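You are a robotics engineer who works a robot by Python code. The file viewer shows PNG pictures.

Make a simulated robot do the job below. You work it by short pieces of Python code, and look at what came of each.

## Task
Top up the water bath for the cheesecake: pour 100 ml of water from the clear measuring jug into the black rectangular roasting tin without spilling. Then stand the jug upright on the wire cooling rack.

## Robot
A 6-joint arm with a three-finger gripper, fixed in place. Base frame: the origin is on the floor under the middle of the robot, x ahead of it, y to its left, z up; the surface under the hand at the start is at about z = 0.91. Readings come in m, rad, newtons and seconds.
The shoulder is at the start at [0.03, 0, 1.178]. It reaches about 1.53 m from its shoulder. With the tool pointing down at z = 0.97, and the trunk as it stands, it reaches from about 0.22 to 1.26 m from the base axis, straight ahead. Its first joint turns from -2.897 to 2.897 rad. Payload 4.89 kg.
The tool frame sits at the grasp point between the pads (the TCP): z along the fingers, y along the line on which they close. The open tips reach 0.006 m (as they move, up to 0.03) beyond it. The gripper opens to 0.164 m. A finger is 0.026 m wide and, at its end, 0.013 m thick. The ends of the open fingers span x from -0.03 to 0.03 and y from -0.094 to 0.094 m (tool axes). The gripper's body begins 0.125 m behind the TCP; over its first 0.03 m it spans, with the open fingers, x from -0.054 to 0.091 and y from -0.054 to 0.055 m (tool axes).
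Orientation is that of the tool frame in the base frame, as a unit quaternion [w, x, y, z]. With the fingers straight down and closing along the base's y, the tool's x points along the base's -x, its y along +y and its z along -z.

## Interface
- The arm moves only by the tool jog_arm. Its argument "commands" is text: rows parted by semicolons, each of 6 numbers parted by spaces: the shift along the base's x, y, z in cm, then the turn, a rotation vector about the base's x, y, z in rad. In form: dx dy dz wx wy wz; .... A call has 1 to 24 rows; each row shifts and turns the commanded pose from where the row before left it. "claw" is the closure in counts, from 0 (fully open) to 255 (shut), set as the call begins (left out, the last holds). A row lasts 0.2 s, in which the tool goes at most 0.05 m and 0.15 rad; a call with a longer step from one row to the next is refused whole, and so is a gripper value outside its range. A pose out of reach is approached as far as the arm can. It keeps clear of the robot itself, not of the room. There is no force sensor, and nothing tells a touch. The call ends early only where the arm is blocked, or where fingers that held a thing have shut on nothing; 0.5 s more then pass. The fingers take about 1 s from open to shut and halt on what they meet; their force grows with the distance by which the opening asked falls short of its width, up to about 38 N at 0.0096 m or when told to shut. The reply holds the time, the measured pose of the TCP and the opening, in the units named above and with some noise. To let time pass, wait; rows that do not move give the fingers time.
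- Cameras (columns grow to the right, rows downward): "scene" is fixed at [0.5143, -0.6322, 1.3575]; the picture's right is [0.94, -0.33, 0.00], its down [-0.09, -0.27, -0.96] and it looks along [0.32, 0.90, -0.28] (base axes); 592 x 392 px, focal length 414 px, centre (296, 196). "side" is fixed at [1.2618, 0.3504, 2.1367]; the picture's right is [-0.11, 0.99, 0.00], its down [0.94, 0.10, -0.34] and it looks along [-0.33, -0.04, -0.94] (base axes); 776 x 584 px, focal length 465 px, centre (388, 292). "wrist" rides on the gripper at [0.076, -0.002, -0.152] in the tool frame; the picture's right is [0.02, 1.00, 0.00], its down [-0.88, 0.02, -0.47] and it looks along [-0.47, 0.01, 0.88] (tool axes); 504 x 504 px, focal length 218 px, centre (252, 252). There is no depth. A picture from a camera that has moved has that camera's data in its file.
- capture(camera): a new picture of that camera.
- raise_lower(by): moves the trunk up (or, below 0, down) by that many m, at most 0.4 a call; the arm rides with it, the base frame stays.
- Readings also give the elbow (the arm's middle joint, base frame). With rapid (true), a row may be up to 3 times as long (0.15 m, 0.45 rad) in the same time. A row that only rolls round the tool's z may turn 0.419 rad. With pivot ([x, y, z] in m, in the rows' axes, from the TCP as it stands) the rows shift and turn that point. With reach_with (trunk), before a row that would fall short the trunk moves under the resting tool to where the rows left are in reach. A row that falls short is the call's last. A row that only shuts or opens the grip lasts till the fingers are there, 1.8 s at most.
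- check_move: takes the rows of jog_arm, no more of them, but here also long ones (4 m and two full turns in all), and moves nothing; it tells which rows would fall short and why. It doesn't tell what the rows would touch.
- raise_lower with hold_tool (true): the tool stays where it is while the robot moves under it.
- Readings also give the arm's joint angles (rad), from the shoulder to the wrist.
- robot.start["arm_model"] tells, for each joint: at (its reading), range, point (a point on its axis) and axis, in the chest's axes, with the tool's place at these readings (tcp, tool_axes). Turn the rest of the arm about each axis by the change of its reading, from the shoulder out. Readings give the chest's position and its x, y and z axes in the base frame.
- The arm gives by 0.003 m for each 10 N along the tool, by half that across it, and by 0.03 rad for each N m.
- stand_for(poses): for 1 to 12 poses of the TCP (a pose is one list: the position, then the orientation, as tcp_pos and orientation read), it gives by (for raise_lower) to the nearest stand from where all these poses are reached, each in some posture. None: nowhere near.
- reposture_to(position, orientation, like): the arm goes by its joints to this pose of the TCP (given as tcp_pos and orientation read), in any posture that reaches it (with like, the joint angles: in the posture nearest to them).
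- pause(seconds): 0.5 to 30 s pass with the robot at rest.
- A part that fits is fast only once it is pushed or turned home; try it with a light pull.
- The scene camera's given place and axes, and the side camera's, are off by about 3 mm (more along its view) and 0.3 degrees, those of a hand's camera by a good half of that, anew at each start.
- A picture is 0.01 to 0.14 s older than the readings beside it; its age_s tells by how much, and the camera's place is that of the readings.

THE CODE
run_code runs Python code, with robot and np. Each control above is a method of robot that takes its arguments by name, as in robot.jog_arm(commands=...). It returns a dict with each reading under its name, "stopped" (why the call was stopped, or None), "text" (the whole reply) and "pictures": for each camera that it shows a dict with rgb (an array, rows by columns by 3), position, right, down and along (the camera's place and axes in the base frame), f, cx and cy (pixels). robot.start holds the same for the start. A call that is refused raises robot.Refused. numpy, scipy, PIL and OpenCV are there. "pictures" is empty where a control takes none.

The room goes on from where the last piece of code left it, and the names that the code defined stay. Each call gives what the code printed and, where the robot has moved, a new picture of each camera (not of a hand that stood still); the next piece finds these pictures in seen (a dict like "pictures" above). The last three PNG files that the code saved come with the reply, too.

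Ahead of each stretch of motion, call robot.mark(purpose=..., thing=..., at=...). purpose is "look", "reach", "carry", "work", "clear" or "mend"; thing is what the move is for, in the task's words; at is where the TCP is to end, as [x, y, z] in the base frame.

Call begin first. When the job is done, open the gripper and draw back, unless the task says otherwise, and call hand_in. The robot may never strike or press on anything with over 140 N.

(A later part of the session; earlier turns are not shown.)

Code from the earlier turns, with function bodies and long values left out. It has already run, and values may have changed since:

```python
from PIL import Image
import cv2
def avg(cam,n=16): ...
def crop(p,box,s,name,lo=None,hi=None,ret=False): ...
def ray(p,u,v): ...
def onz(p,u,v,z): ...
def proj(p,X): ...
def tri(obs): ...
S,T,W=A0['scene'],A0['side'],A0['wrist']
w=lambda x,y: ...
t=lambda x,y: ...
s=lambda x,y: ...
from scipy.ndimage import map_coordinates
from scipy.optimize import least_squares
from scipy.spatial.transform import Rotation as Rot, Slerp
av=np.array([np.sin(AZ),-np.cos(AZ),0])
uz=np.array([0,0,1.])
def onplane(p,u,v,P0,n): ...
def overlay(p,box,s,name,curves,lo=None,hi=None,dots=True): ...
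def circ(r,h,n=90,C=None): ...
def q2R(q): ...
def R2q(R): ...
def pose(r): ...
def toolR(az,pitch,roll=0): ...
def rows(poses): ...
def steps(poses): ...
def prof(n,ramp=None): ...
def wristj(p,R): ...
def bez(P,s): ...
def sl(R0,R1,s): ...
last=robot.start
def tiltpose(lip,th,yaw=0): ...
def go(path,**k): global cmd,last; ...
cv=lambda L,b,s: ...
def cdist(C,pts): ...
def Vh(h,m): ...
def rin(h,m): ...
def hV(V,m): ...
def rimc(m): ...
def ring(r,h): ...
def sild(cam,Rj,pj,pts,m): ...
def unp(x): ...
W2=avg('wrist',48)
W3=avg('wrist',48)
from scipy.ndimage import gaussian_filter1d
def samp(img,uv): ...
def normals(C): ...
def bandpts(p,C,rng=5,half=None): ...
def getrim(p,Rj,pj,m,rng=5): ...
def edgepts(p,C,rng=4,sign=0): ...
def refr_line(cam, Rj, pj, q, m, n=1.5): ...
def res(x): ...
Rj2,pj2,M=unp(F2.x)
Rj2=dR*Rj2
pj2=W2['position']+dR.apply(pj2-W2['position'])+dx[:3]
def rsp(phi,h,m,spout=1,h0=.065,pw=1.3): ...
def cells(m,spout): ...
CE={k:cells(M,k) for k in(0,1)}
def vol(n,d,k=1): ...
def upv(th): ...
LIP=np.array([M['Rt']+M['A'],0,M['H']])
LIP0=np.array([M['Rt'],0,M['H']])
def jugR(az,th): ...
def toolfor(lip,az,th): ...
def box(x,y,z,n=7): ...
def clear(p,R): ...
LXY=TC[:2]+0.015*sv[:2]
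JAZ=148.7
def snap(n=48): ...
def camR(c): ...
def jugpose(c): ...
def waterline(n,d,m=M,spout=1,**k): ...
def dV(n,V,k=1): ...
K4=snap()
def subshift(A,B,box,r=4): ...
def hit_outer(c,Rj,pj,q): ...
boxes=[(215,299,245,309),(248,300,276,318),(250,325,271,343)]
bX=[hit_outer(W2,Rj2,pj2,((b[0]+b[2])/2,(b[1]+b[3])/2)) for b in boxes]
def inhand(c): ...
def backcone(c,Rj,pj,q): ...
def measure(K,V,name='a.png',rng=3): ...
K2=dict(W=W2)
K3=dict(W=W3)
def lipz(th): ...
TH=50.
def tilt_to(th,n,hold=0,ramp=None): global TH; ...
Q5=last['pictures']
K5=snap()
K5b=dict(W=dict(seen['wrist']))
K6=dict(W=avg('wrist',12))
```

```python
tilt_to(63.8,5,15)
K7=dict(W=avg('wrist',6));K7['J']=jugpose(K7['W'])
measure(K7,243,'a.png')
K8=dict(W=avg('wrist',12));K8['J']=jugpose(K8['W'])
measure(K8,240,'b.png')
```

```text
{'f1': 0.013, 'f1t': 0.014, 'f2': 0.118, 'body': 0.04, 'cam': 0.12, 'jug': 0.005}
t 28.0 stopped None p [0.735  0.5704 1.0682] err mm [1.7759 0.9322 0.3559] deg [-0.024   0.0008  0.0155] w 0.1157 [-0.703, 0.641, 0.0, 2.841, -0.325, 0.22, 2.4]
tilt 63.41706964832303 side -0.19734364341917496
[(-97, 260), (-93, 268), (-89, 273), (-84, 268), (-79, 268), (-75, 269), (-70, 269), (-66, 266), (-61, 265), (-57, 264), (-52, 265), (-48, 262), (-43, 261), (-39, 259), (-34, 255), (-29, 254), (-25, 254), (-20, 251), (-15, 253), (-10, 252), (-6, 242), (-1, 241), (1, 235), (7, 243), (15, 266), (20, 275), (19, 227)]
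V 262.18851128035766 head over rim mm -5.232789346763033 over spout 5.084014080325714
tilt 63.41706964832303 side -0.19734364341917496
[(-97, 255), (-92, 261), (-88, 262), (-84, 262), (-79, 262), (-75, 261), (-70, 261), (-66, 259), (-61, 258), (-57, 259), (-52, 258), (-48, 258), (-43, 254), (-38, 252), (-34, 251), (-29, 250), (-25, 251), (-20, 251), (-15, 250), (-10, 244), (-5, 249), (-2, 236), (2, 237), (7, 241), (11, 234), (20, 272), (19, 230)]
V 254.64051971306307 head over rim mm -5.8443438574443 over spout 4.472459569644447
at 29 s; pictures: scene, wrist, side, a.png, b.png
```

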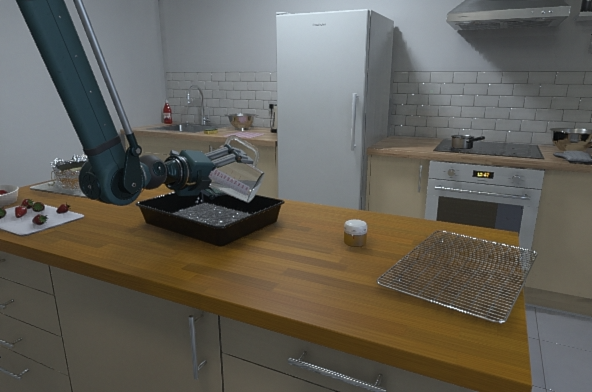

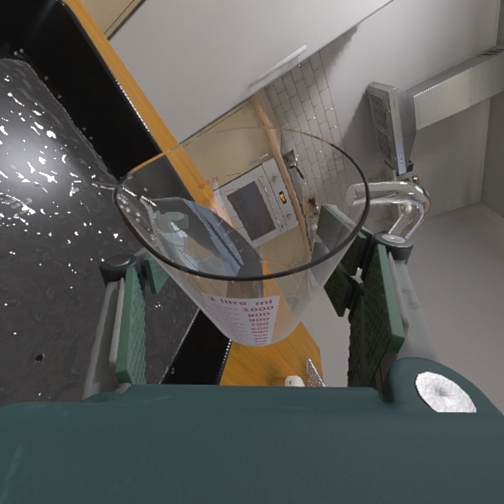

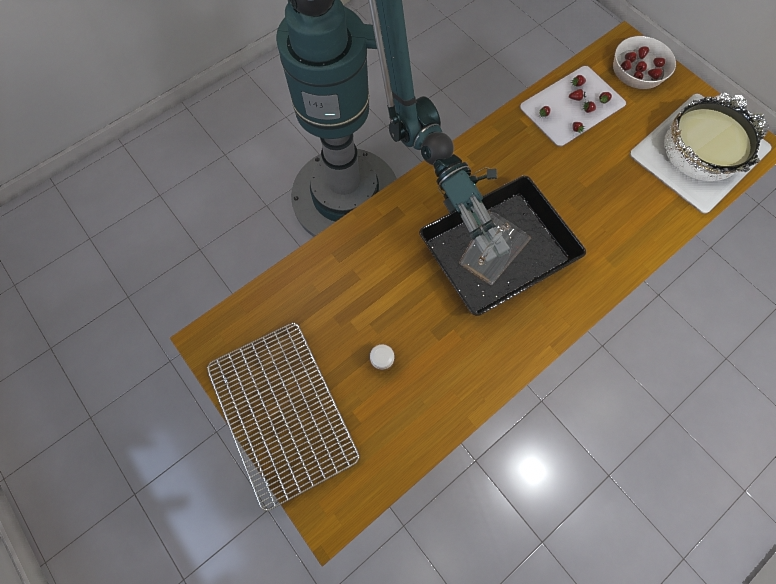

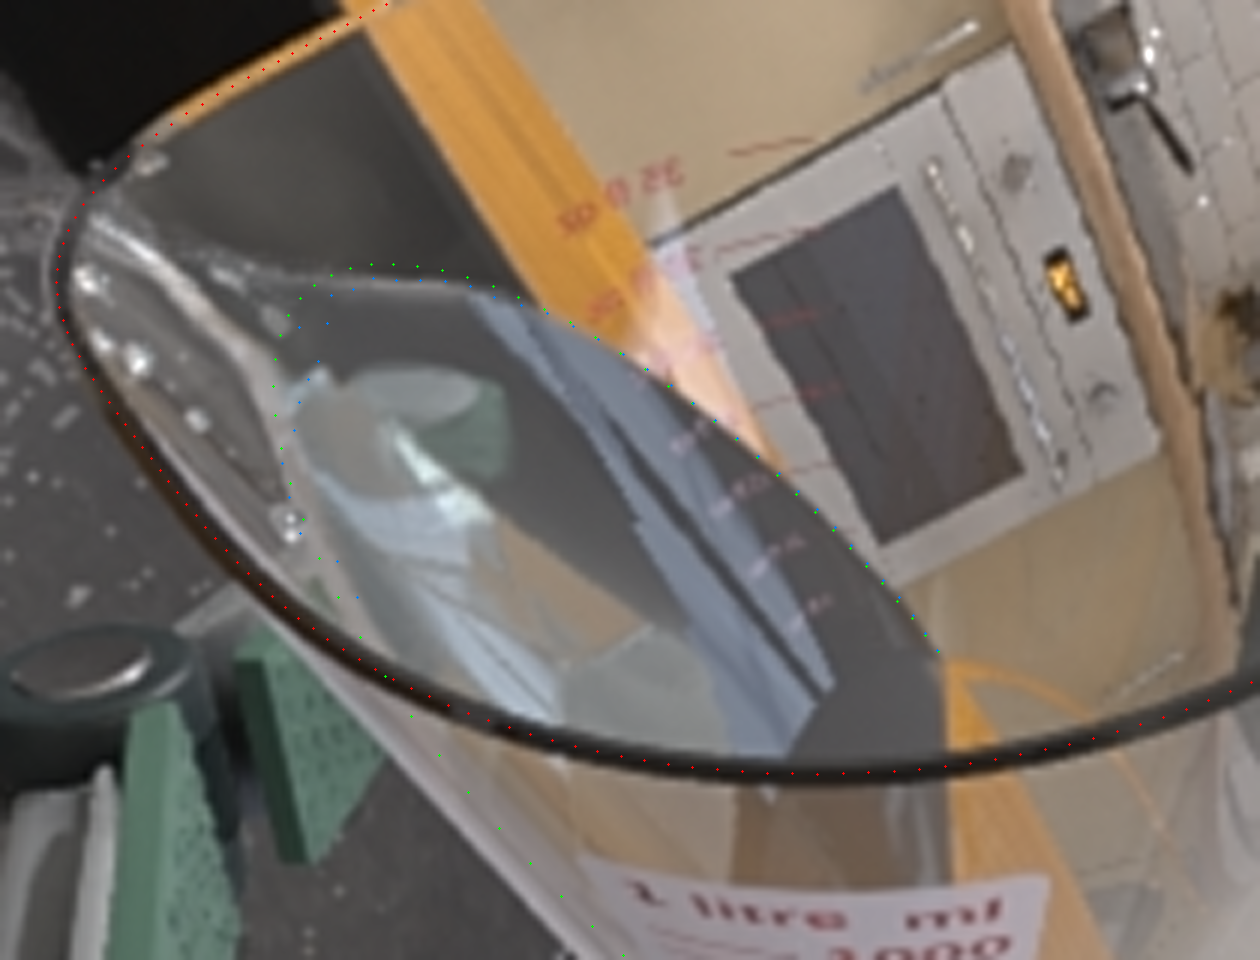

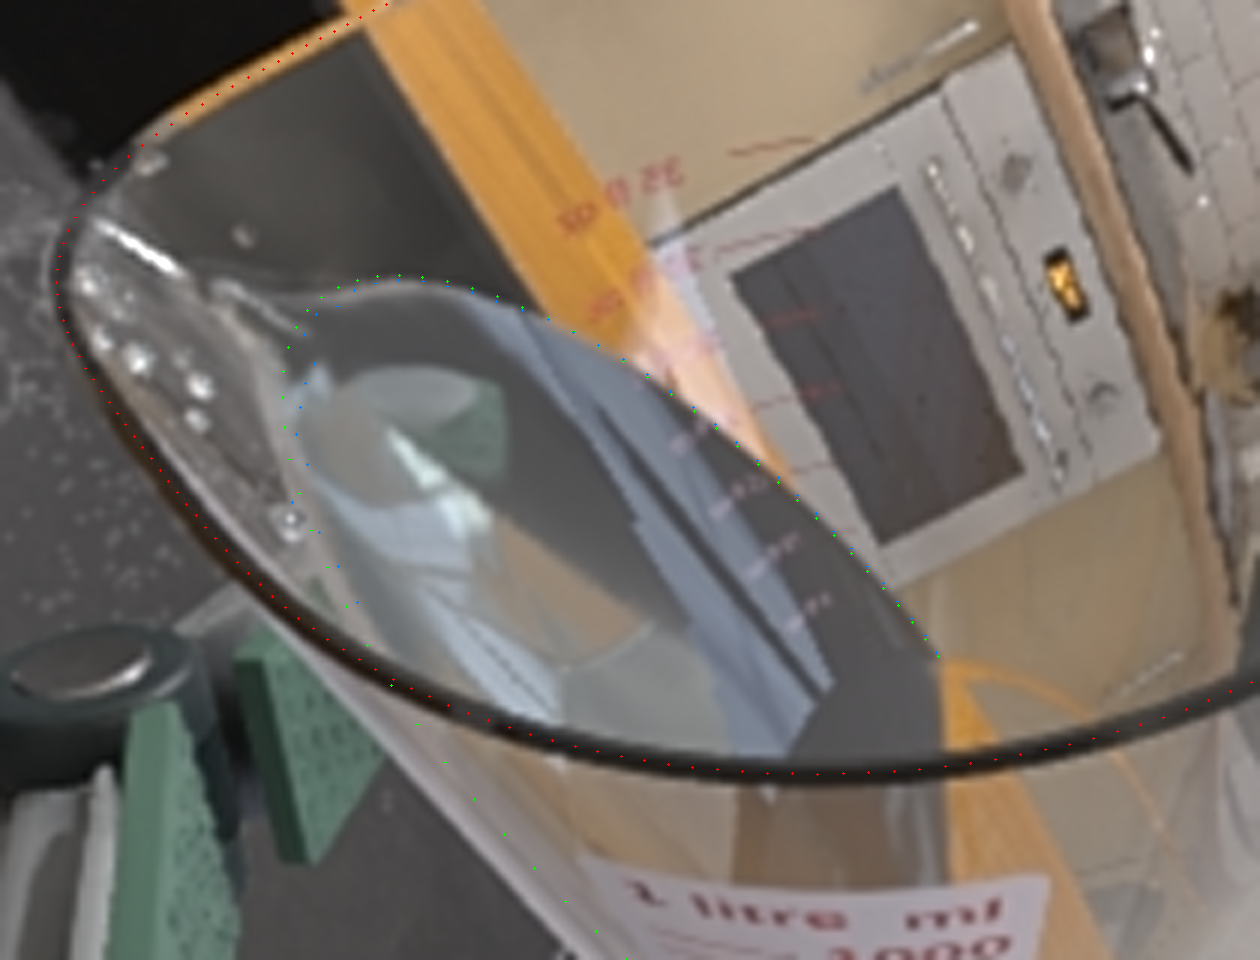

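```python
def bgrot(A,B):
    ga=np.clip(A['rgb'].mean(2)*1.5,0,255).astype(np.uint8);gb=np.clip(B['rgb'].mean(2)*1.5*A['rgb'][:110,150:].mean()/B['rgb'][:110,150:].mean(),0,255).astype(np.uint8)
    mask=np.zeros_like(ga);mask[10:120,170:495]=1;mask[10:172,372:495]=1;mask[145:240,215:310]=1
    pa=cv2.goodFeaturesToTrack(ga,150,.02,5,mask=mask);pb,st,er=cv2.calcOpticalFlowPyrLK(ga,gb,pa,None,winSize=(15,15),maxLevel=2)
    pa=pa[st[:,0]==1,0]+.5;pb=pb[st[:,0]==1,0]+.5
    X=np.array([A['position']+2.6*ray(A,*q) for q in pa])
    f=lambda x:(proj(B,B['position']+Rot.from_rotvec(-x).apply(X-B['position']))-pb).ravel()
    F=least_squares(f,np.zeros(3),loss='cauchy',f_scale=.3);print('bg correction deg',np.degrees(F.x),'tilt',np.degrees(-F.x@av),np.median(abs(F.fun)),len(pa));return F.x
bgrot(K6['W'],K8['W']);bgrot(K4['W'],K6['W'])
inhand(K8['W'])
K9=dict(W=avg('wrist',10));K9['J']=jugpose(K9['W'])
measure(K9,245,'a.png')
```

```text
bg correction deg [0.2837 0.1799 0.1485] tilt -0.30292270608843014 0.31380367824354494 105
bg correction deg [0.5075 0.5404 0.2427] tilt -0.7271692755725547 9.121456651642688 90
slip mm [-0.0044 -0.0217 -0.0279] deg [-0.0094 -0.0253 -0.0128] 0.35856192435672074
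tilt 63.41779368493343 side -0.1977875487423378
[(-96, 250), (-92, 253), (-87, 252), (-83, 252), (-78, 254), (-74, 254), (-69, 254), (-65, 252), (-60, 253), (-56, 253), (-51, 252), (-47, 251), (-42, 250), (-38, 250), (-33, 247), (-28, 248), (-24, 247), (-19, 247), (-15, 246), (-10, 246), (-5, 252), (0, 255), (1, 234), (10, 262), (15, 266), (20, 277), (18, 226)]
V 252.4824580423617 head over rim mm -6.019501270288706 over spout 4.297367117026348
at 33 s; pictures: a.png
```

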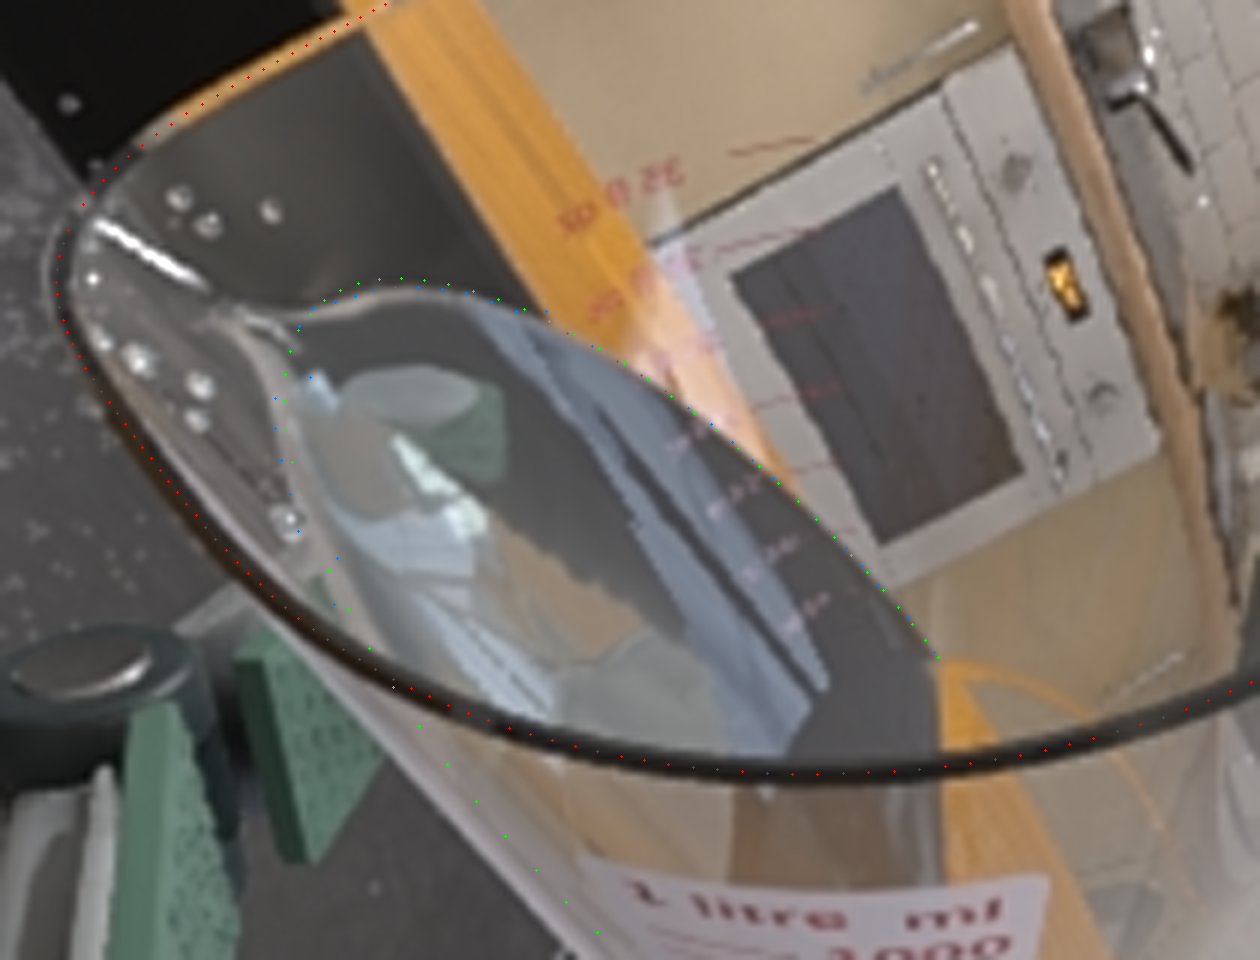

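```python
def quickV(c,V,corr=np.zeros(3)):
    Rj,pj=jugpose(c);n=(Rot.from_rotvec(corr)*Rj).inv().apply(uz)
    X_,w_=CE[0];s_=X_[::7]@n;o=np.argsort(s_);cum=np.cumsum(w_[::7][o])*7;s_=s_[o]
    d=np.interp(V,cum,s_);a=np.radians(np.arange(-90,-24,3.));k=(M['Rt']-M['Rb'])/M['H'];g=n[0]*np.cos(a)+n[1]*np.sin(a)
    h=(d-M['Rb']*g)/(k*g+n[2]);X=np.c_[rin(h,M)*np.cos(a),rin(h,M)*np.sin(a),h]
    E=edgepts(c,proj(c,pj+Rj.apply(X)),2.5);Y=np.array([backcone(c,Rj,pj,q) for q in E]);v=np.interp(Y@n,s_,cum)
    return round(float(np.median(v)),1),v[::3].round().tolist()
c10=avg('wrist',6)
corr=np.radians([.28,.18,.15])
print(quickV(c10,247),quickV(c10,247,corr),quickV(K9['W'],250),quickV(K4['W'],335))
crop(c10,(60,140,320,310),4,'a.png',0,180)
```

```text
(243.0, [245.0, 247.0, 247.0, 243.0, 242.0, 237.0, 258.0, 238.0]) (244.8, [244.0, 246.0, 247.0, 245.0, 244.0, 241.0, 260.0, 243.0]) (252.9, [256.0, 254.0, 255.0, 253.0, 254.0, 251.0, 261.0, 249.0]) (334.0, [338.0, 335.0, 331.0, 329.0, 330.0, 331.0, 334.0, 340.0])
at 36 s; pictures: a.png
```

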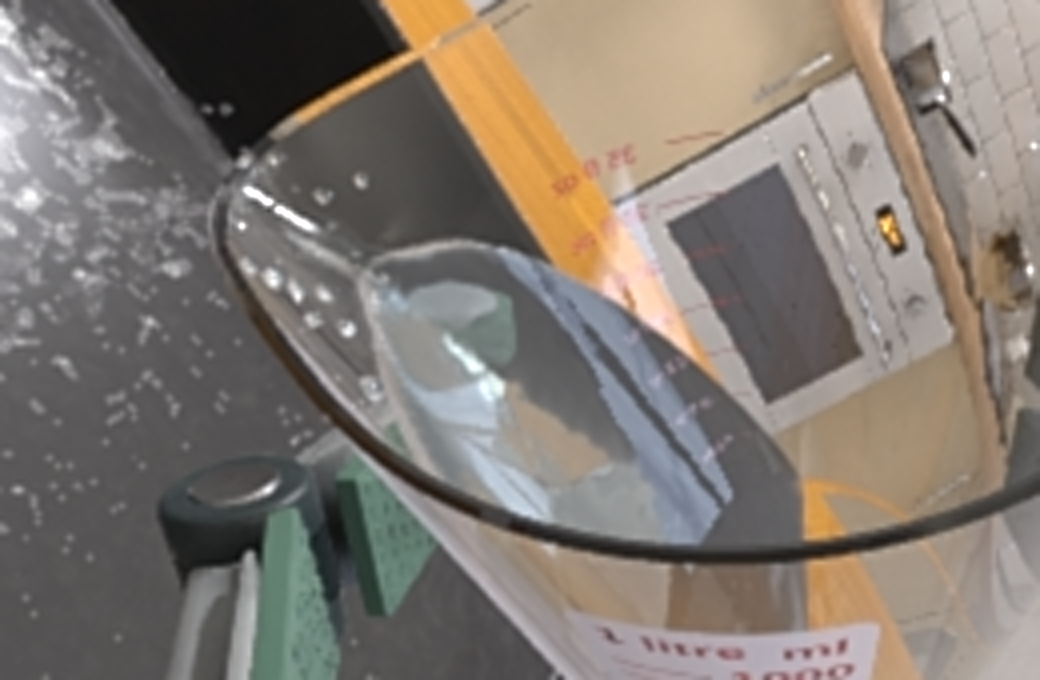

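```python
c11=avg('wrist',6)
print(quickV(c11,240),quickV(c11,240,corr))
crop(c11,(60,140,320,310),4,'a.png',0,180)
```

```text
(238.8, [240.0, 241.0, 241.0, 239.0, 239.0, 235.0, 237.0, 237.0]) (241.3, [238.0, 241.0, 241.0, 241.0, 241.0, 239.0, 255.0, 242.0])
at 40 s; pictures: a.png
```

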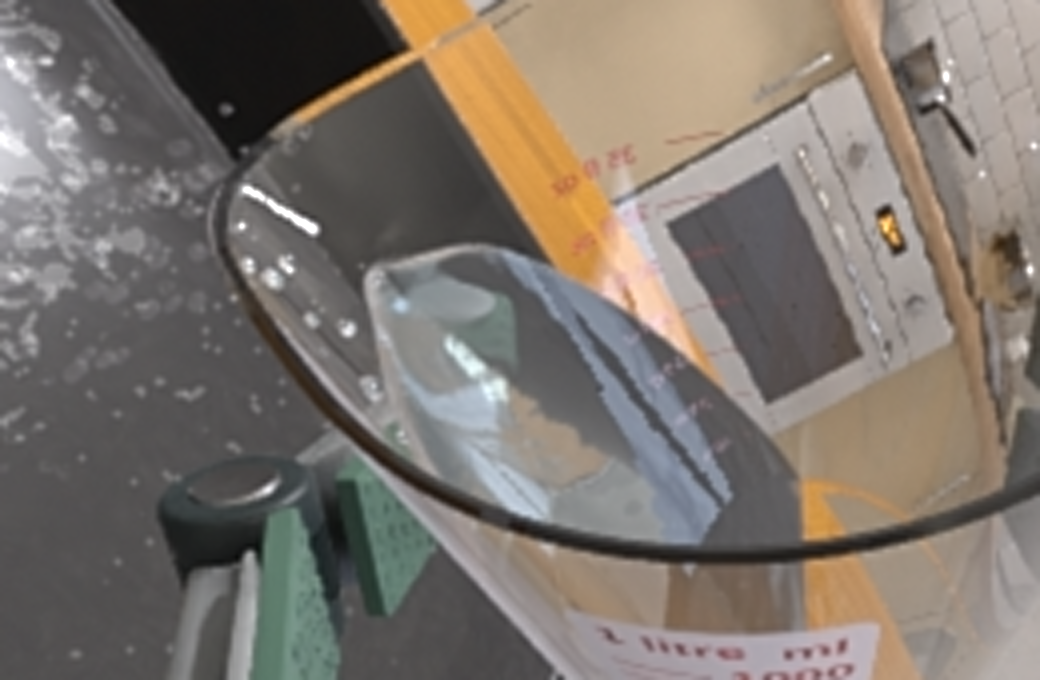

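```python
pa,Ra=cmd; Rup=toolfor([0,0,0],JAZ,0.4)[1]; pe=np.array([pa[0]+.01,pa[1]-.008,1.115])
ss=prof(14,4); sz=np.r_[prof(11,3),1,1,1]
path=[(pa+(pe-pa)*[s,s,z],sl(Ra,Rup,s)) for s,z in zip(ss,sz)]
print(steps(path),[clear(*q)['jug'] for q in path])
assert min(clear(*q)['jug'] for q in path)>-0.003
robot.mark(purpose='work',thing='end the pour: right the measuring jug over the roasting tin',at=pe.tolist())
go(path)
import time; time.sleep(1.5)
K12=snap(); measure(K12,255,'a.png')
crop(K12['W'],(180,160,330,355),7,'b.png',20,180)
```

```text
(np.float64(0.006031990923025964), 0.11065387457644069) [0.005, 0.006, 0.007, 0.008, 0.01, 0.012, 0.016, 0.021, 0.027, 0.034, 0.04, 0.044, 0.047, 0.049, 0.049]
t 43.2 stopped None p [0.7442 0.5622 1.1155] err mm [0.9759 0.7322 0.5   ] deg [-0.2183  0.1119  0.0815] w 0.1157 [-0.518, 0.475, 0.0, 2.571, 0.808, 0.677, 2.29]
slip mm [-0.0735 -0.0377 -0.0824] deg [-0.0081 -0.017  -0.0529] 0.35693100213337536
tilt 0.10356231632863237 side 0.38089844597408185
[(-157, 276), (-153, 285), (-147, 270), (-143, 270), (-138, 269), (-133, 268), (-129, 269), (-124, 267), (-120, 268), (-115, 268), (-111, 269), (-106, 268), (-102, 269), (-97, 266), (-93, 271), (-88, 268), (-83, 269), (-79, 271), (-74, 269), (-70, 284), (-65, 275), (-61, 270), (-56, 273), (-51, 276), (-47, 276), (-42, 275), (-38, 278), (-33, 280), (-28, 282), (-24, 283), (-19, 283)]
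V 270.63048812284484 head over rim mm -112.1857580618674 over spout -112.16490644121977
at 43 s; pictures: scene, wrist, side, a.png, b.png
```

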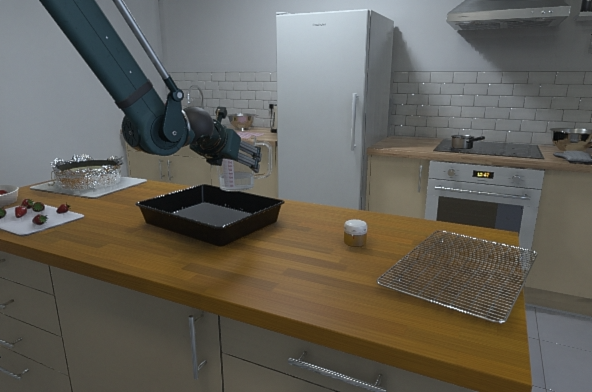

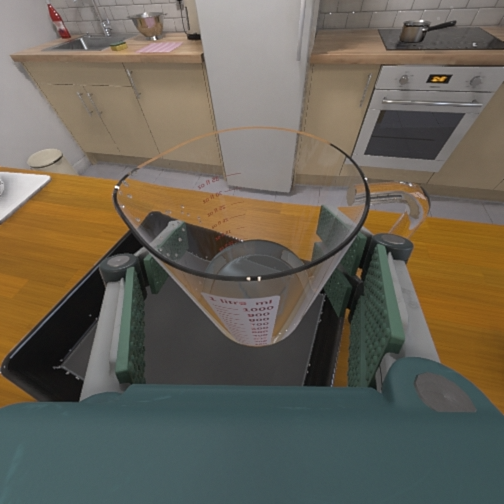

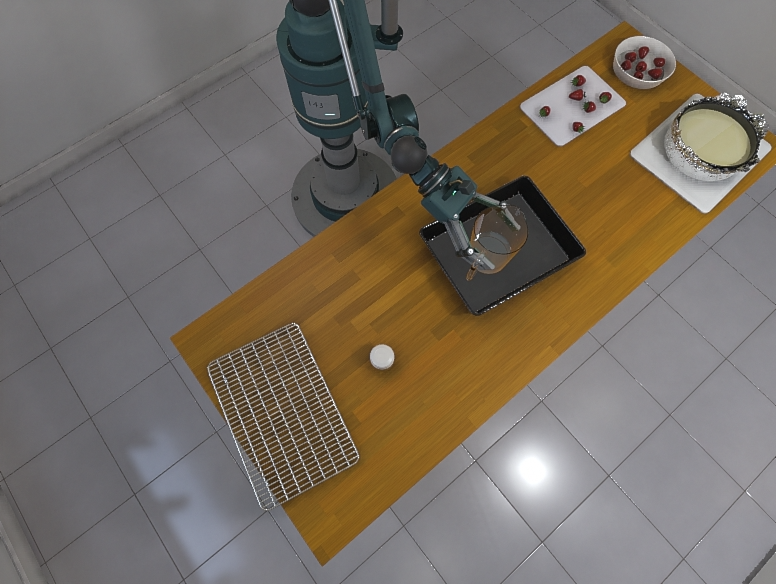

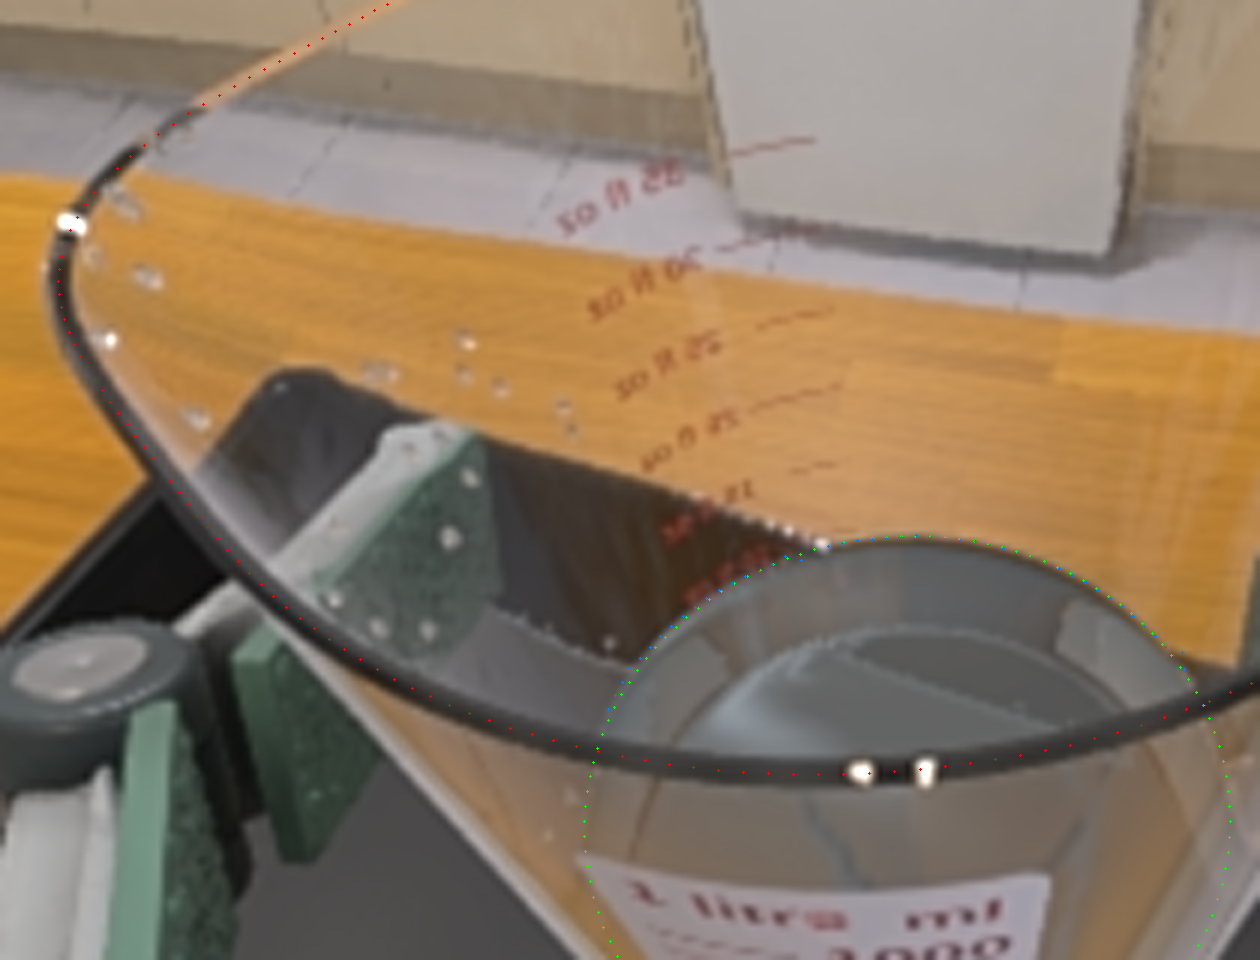

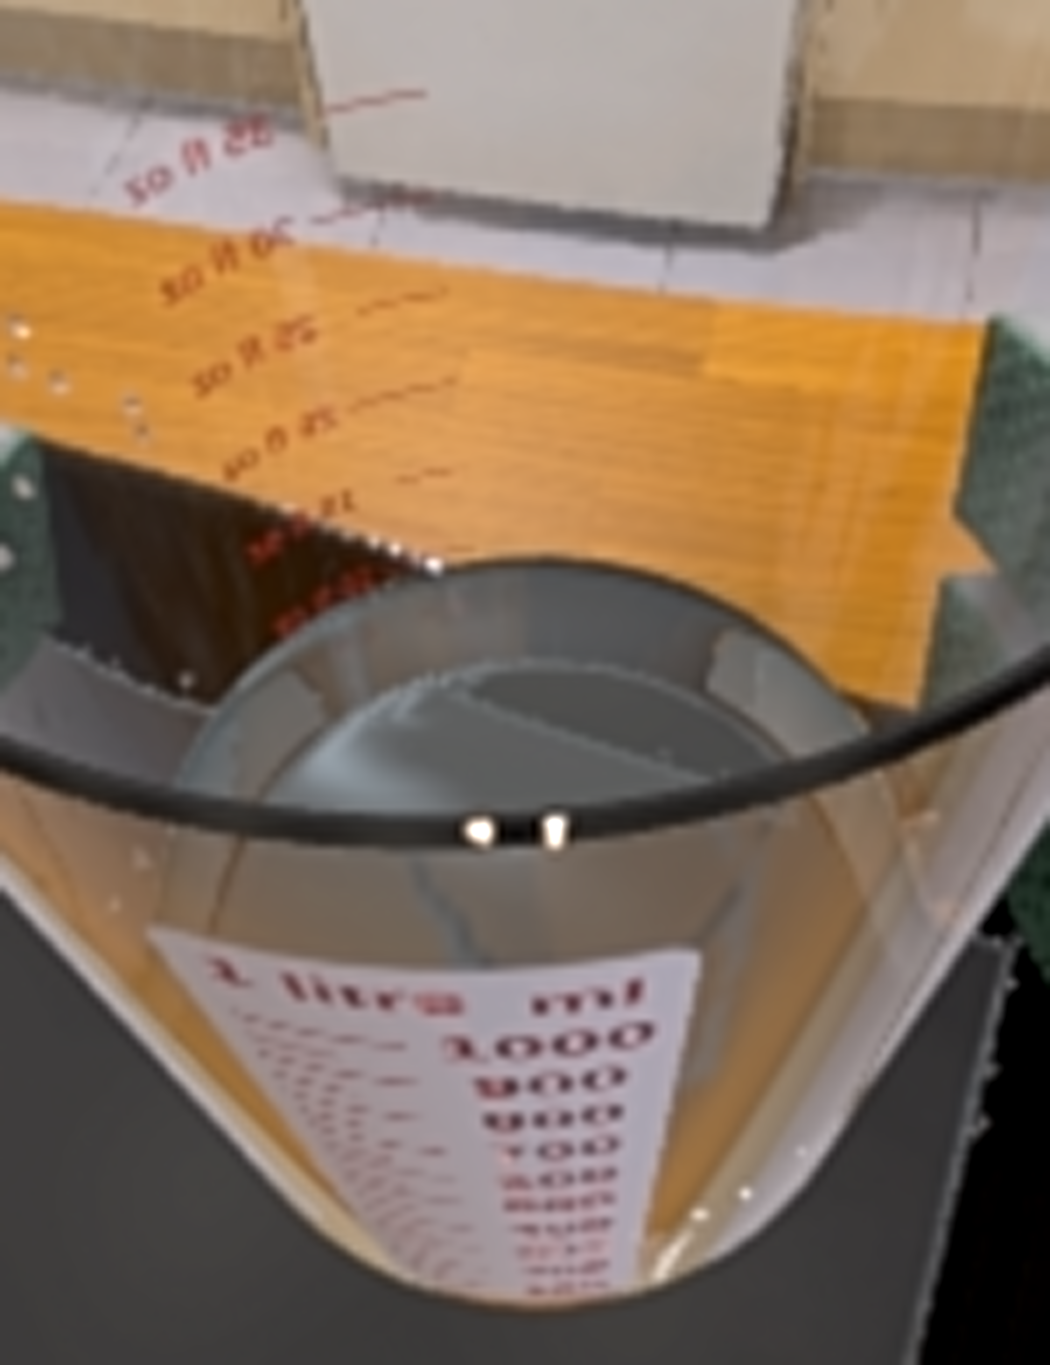

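```python
def unwrap(K,name=None):
    c=K['W'];Rj,pj=K['J'];Vs=np.arange(450,180,-1.);hs=np.array([hV(v,M) for v in Vs]);a=np.radians(np.arange(-180,0.1,.25))
    hh,aa=np.meshgrid(hs,a,indexing='ij');X=np.stack([rin(hh,M)*np.cos(aa),rin(hh,M)*np.sin(aa),hh],-1).reshape(-1,3)
    uv=proj(c,pj+Rj.apply(X));im=np.stack([map_coordinates(c['rgb'][...,k],[uv[:,1]-.5,uv[:,0]-.5],order=3) for k in range(3)],-1).reshape(len(hs),len(a),3)
    return Vs,im
K13=dict(W=avg('wrist',64));K13['J']=inhand(K13['W'])
ims=[]
for K in(K2,K3,K13):
    Vs,im=unwrap(K);pr_=im[:,300:380].mean(1)
    v0=400 if K is not K13 else 310
    print([(int(v),int(pr_[450-v,0]),int(pr_[450-v,2])) for v in range(v0-10,v0-95,-5)])
    im=np.clip(im*1.4,0,255).astype(np.uint8);im[::50,::12]=[0,255,0];ims.append(im)
Image.fromarray(np.concatenate(ims)).resize((1082,1215)).save('a.png')
Rj,pj=K13['J'];cs=[pj+Rj.apply(z) for z in [rimc(M)[::3],ring(rin(hV(265,M),M),hV(265,M))[::6],ring(M['Rb']+M['w'],0)[::6]]]
crop(K12['S'],(205,135,280,200),15,'b.png',40,180)
overlay(K12['S'],(205,135,280,200),15,'c.png',cs,40,180)
```

```text
slip mm [-0.0739 -0.0385 -0.0846] deg [-0.0081 -0.016  -0.0532] 0.35538776615712064
[(390, 140, 138), (385, 140, 138), (380, 141, 139), (375, 141, 140), (370, 140, 138), (365, 135, 132), (360, 126, 121), (355, 115, 106), (350, 108, 93), (345, 107, 86), (340, 110, 83), (335, 114, 81), (330, 118, 80), (325, 120, 78), (320, 122, 76), (315, 122, 75), (310, 123, 74)]
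[(390, 139, 138), (385, 140, 138), (380, 140, 139), (375, 139, 138), (370, 135, 133), (365, 127, 124), (360, 117, 111), (355, 109, 98), (350, 103, 87), (345, 104, 82), (340, 109, 80), (335, 114, 80), (330, 117, 78), (325, 119, 76), (320, 120, 74), (315, 121, 73), (310, 122, 73)]
[(300, 150, 77), (295, 150, 79), (290, 150, 82), (285, 145, 83), (280, 135, 80), (275, 119, 71), (270, 98, 60), (265, 79, 50), (260, 67, 47), (255, 64, 51), (250, 66, 59), (245, 69, 66), (240, 71, 70), (235, 72, 72), (230, 73, 73), (225, 73, 73), (220, 73, 74)]
at 43 s; pictures: a.png, b.png, c.png
```

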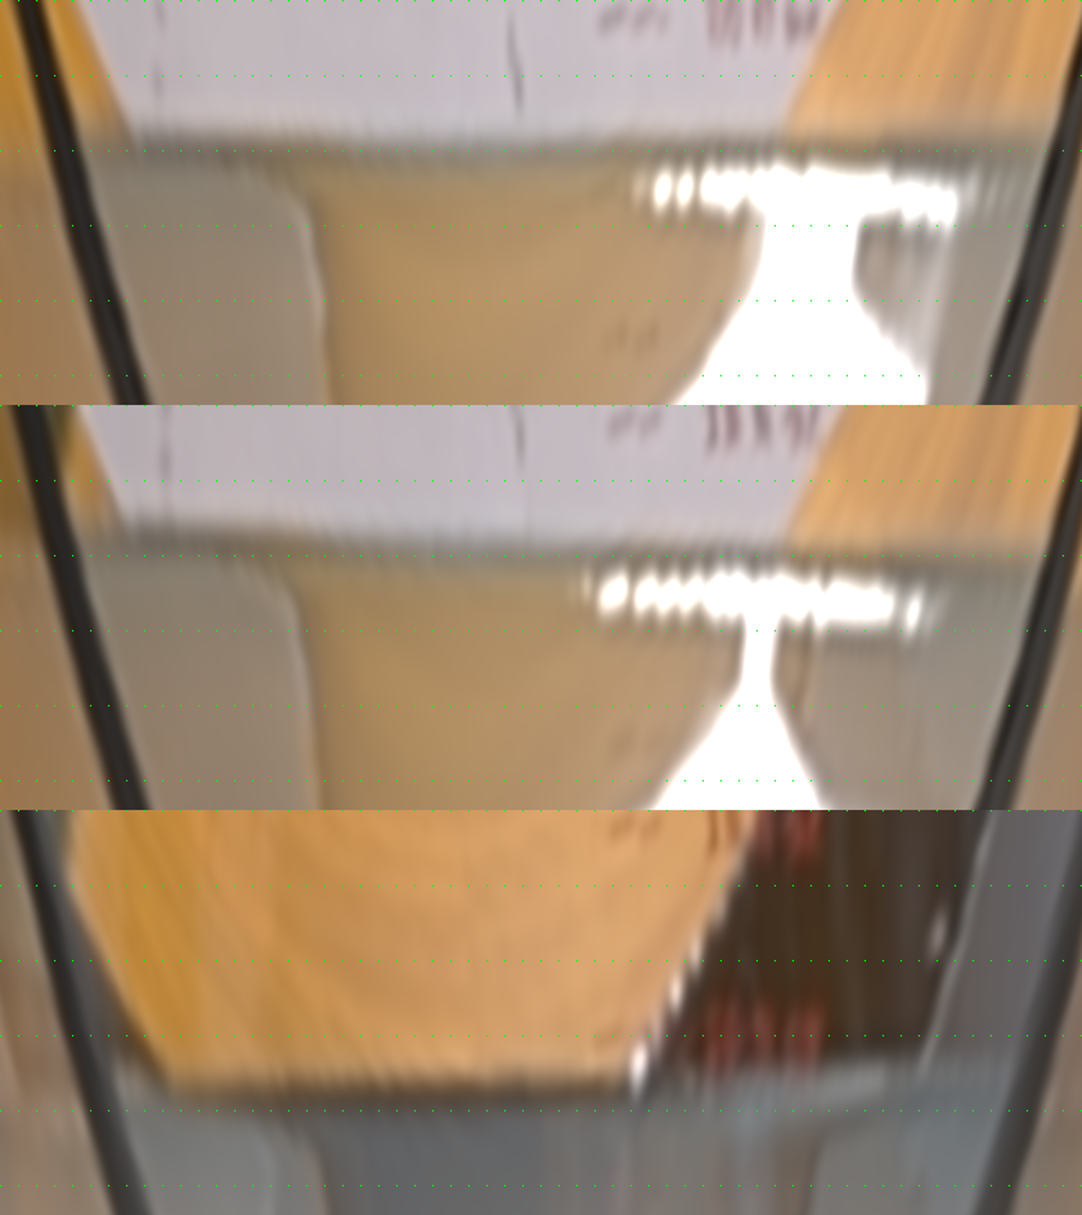

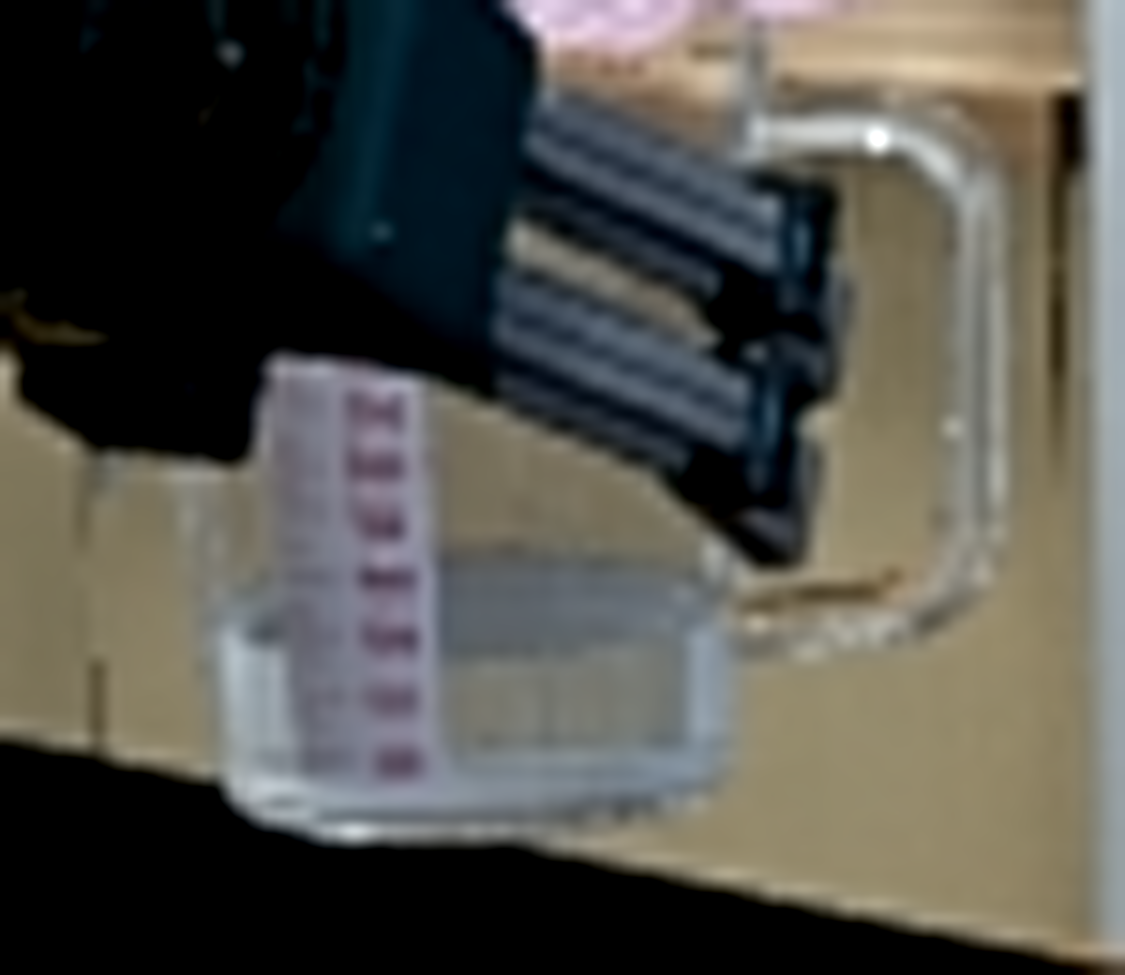

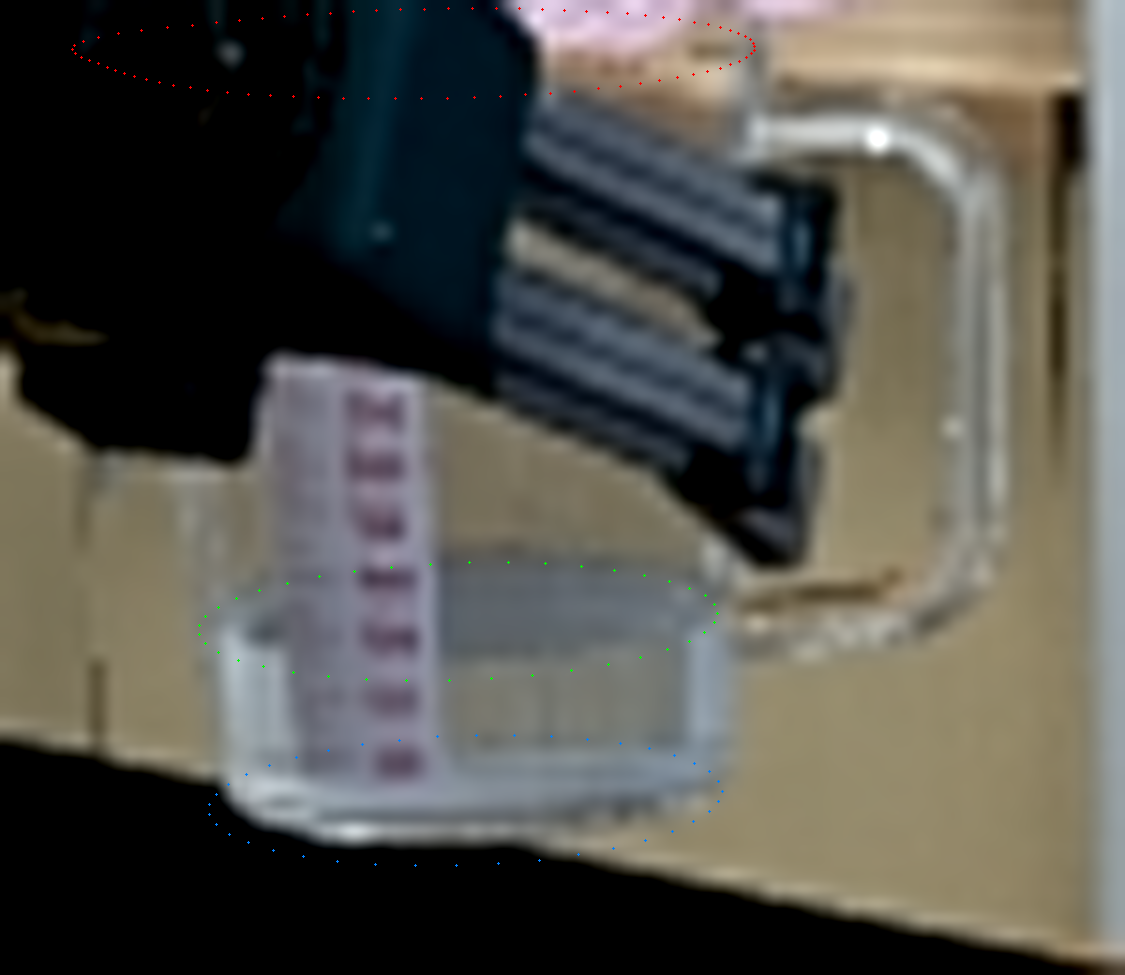

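```python
last=robot.pause(seconds=2.0)
K14=snap(64);K14['J']=inhand(K14['W']);print(K14['J'][0].inv().apply(uz))
def edgeV(K,v0):
    Vs,im=unwrap(K);out=[]
    for a in range(-160,-10,10):
        i=(a+180)*4;pr_=im[:,i-16:i+16].mean(1);g=np.linalg.norm(np.gradient(gaussian_filter1d(pr_,2,axis=0),axis=0),axis=1);g[abs(Vs-v0)>18]=0;out.append(int(Vs[g.argmax()]))
    return out
print(list(range(-160,-10,10)))
for K,v in((K2,362),(K3,362),(K13,272),(K14,272)): print(edgeV(K,v))
def unwrapS(c,Rj,pj,r_add,a0,a1):
    Vs=np.arange(650,20,-1.);hs=np.array([hV(v,M) for v in Vs]);a=np.radians(np.arange(a0,a1,.25))
    hh,aa=np.meshgrid(hs,a,indexing='ij');X=np.stack([(rin(hh,M)+r_add)*np.cos(aa),(rin(hh,M)+r_add)*np.sin(aa),hh],-1).reshape(-1,3)
    uv=proj(c,pj+Rj.apply(X));im=np.stack([map_coordinates(c['rgb'][...,k],[uv[:,1]-.5,uv[:,0]-.5],order=3) for k in range(3)],-1).reshape(len(hs),len(a),3)
    return im
u0=unwrapS(S,Rj2,pj2,.003,60,170);u1=unwrapS(K14['S'],*K14['J'],.003,60,170)
im=np.clip((np.concatenate([u0,u1],1)-55)*3,0,255).astype(np.uint8);im[::50,::12]=[0,255,0]
Image.fromarray(im).resize((1320,945)).save('a.png')
crop(K14['T'],(455,195,540,290),11,'b.png',20,150)
```

```text
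slip mm [-0.0629 -0.0175 -0.0526] deg [ 0.0141 -0.031  -0.0395] 0.3963380521322074
[-0.0031  0.0065  1.    ]
[-160, -150, -140, -130, -120, -110, -100, -90, -80, -70, -60, -50, -40, -30, -20]
[368, 362, 361, 360, 357, 357, 358, 357, 359, 359, 344, 344, 344, 344, 358]
[374, 371, 369, 367, 363, 362, 361, 358, 359, 358, 344, 344, 355, 354, 352]
[281, 274, 270, 270, 270, 271, 271, 272, 273, 277, 275, 279, 280, 285, 285]
[280, 273, 270, 269, 269, 269, 270, 268, 271, 283, 274, 277, 279, 285, 283]
at 45 s; pictures: scene, wrist, side, a.png, b.png
```

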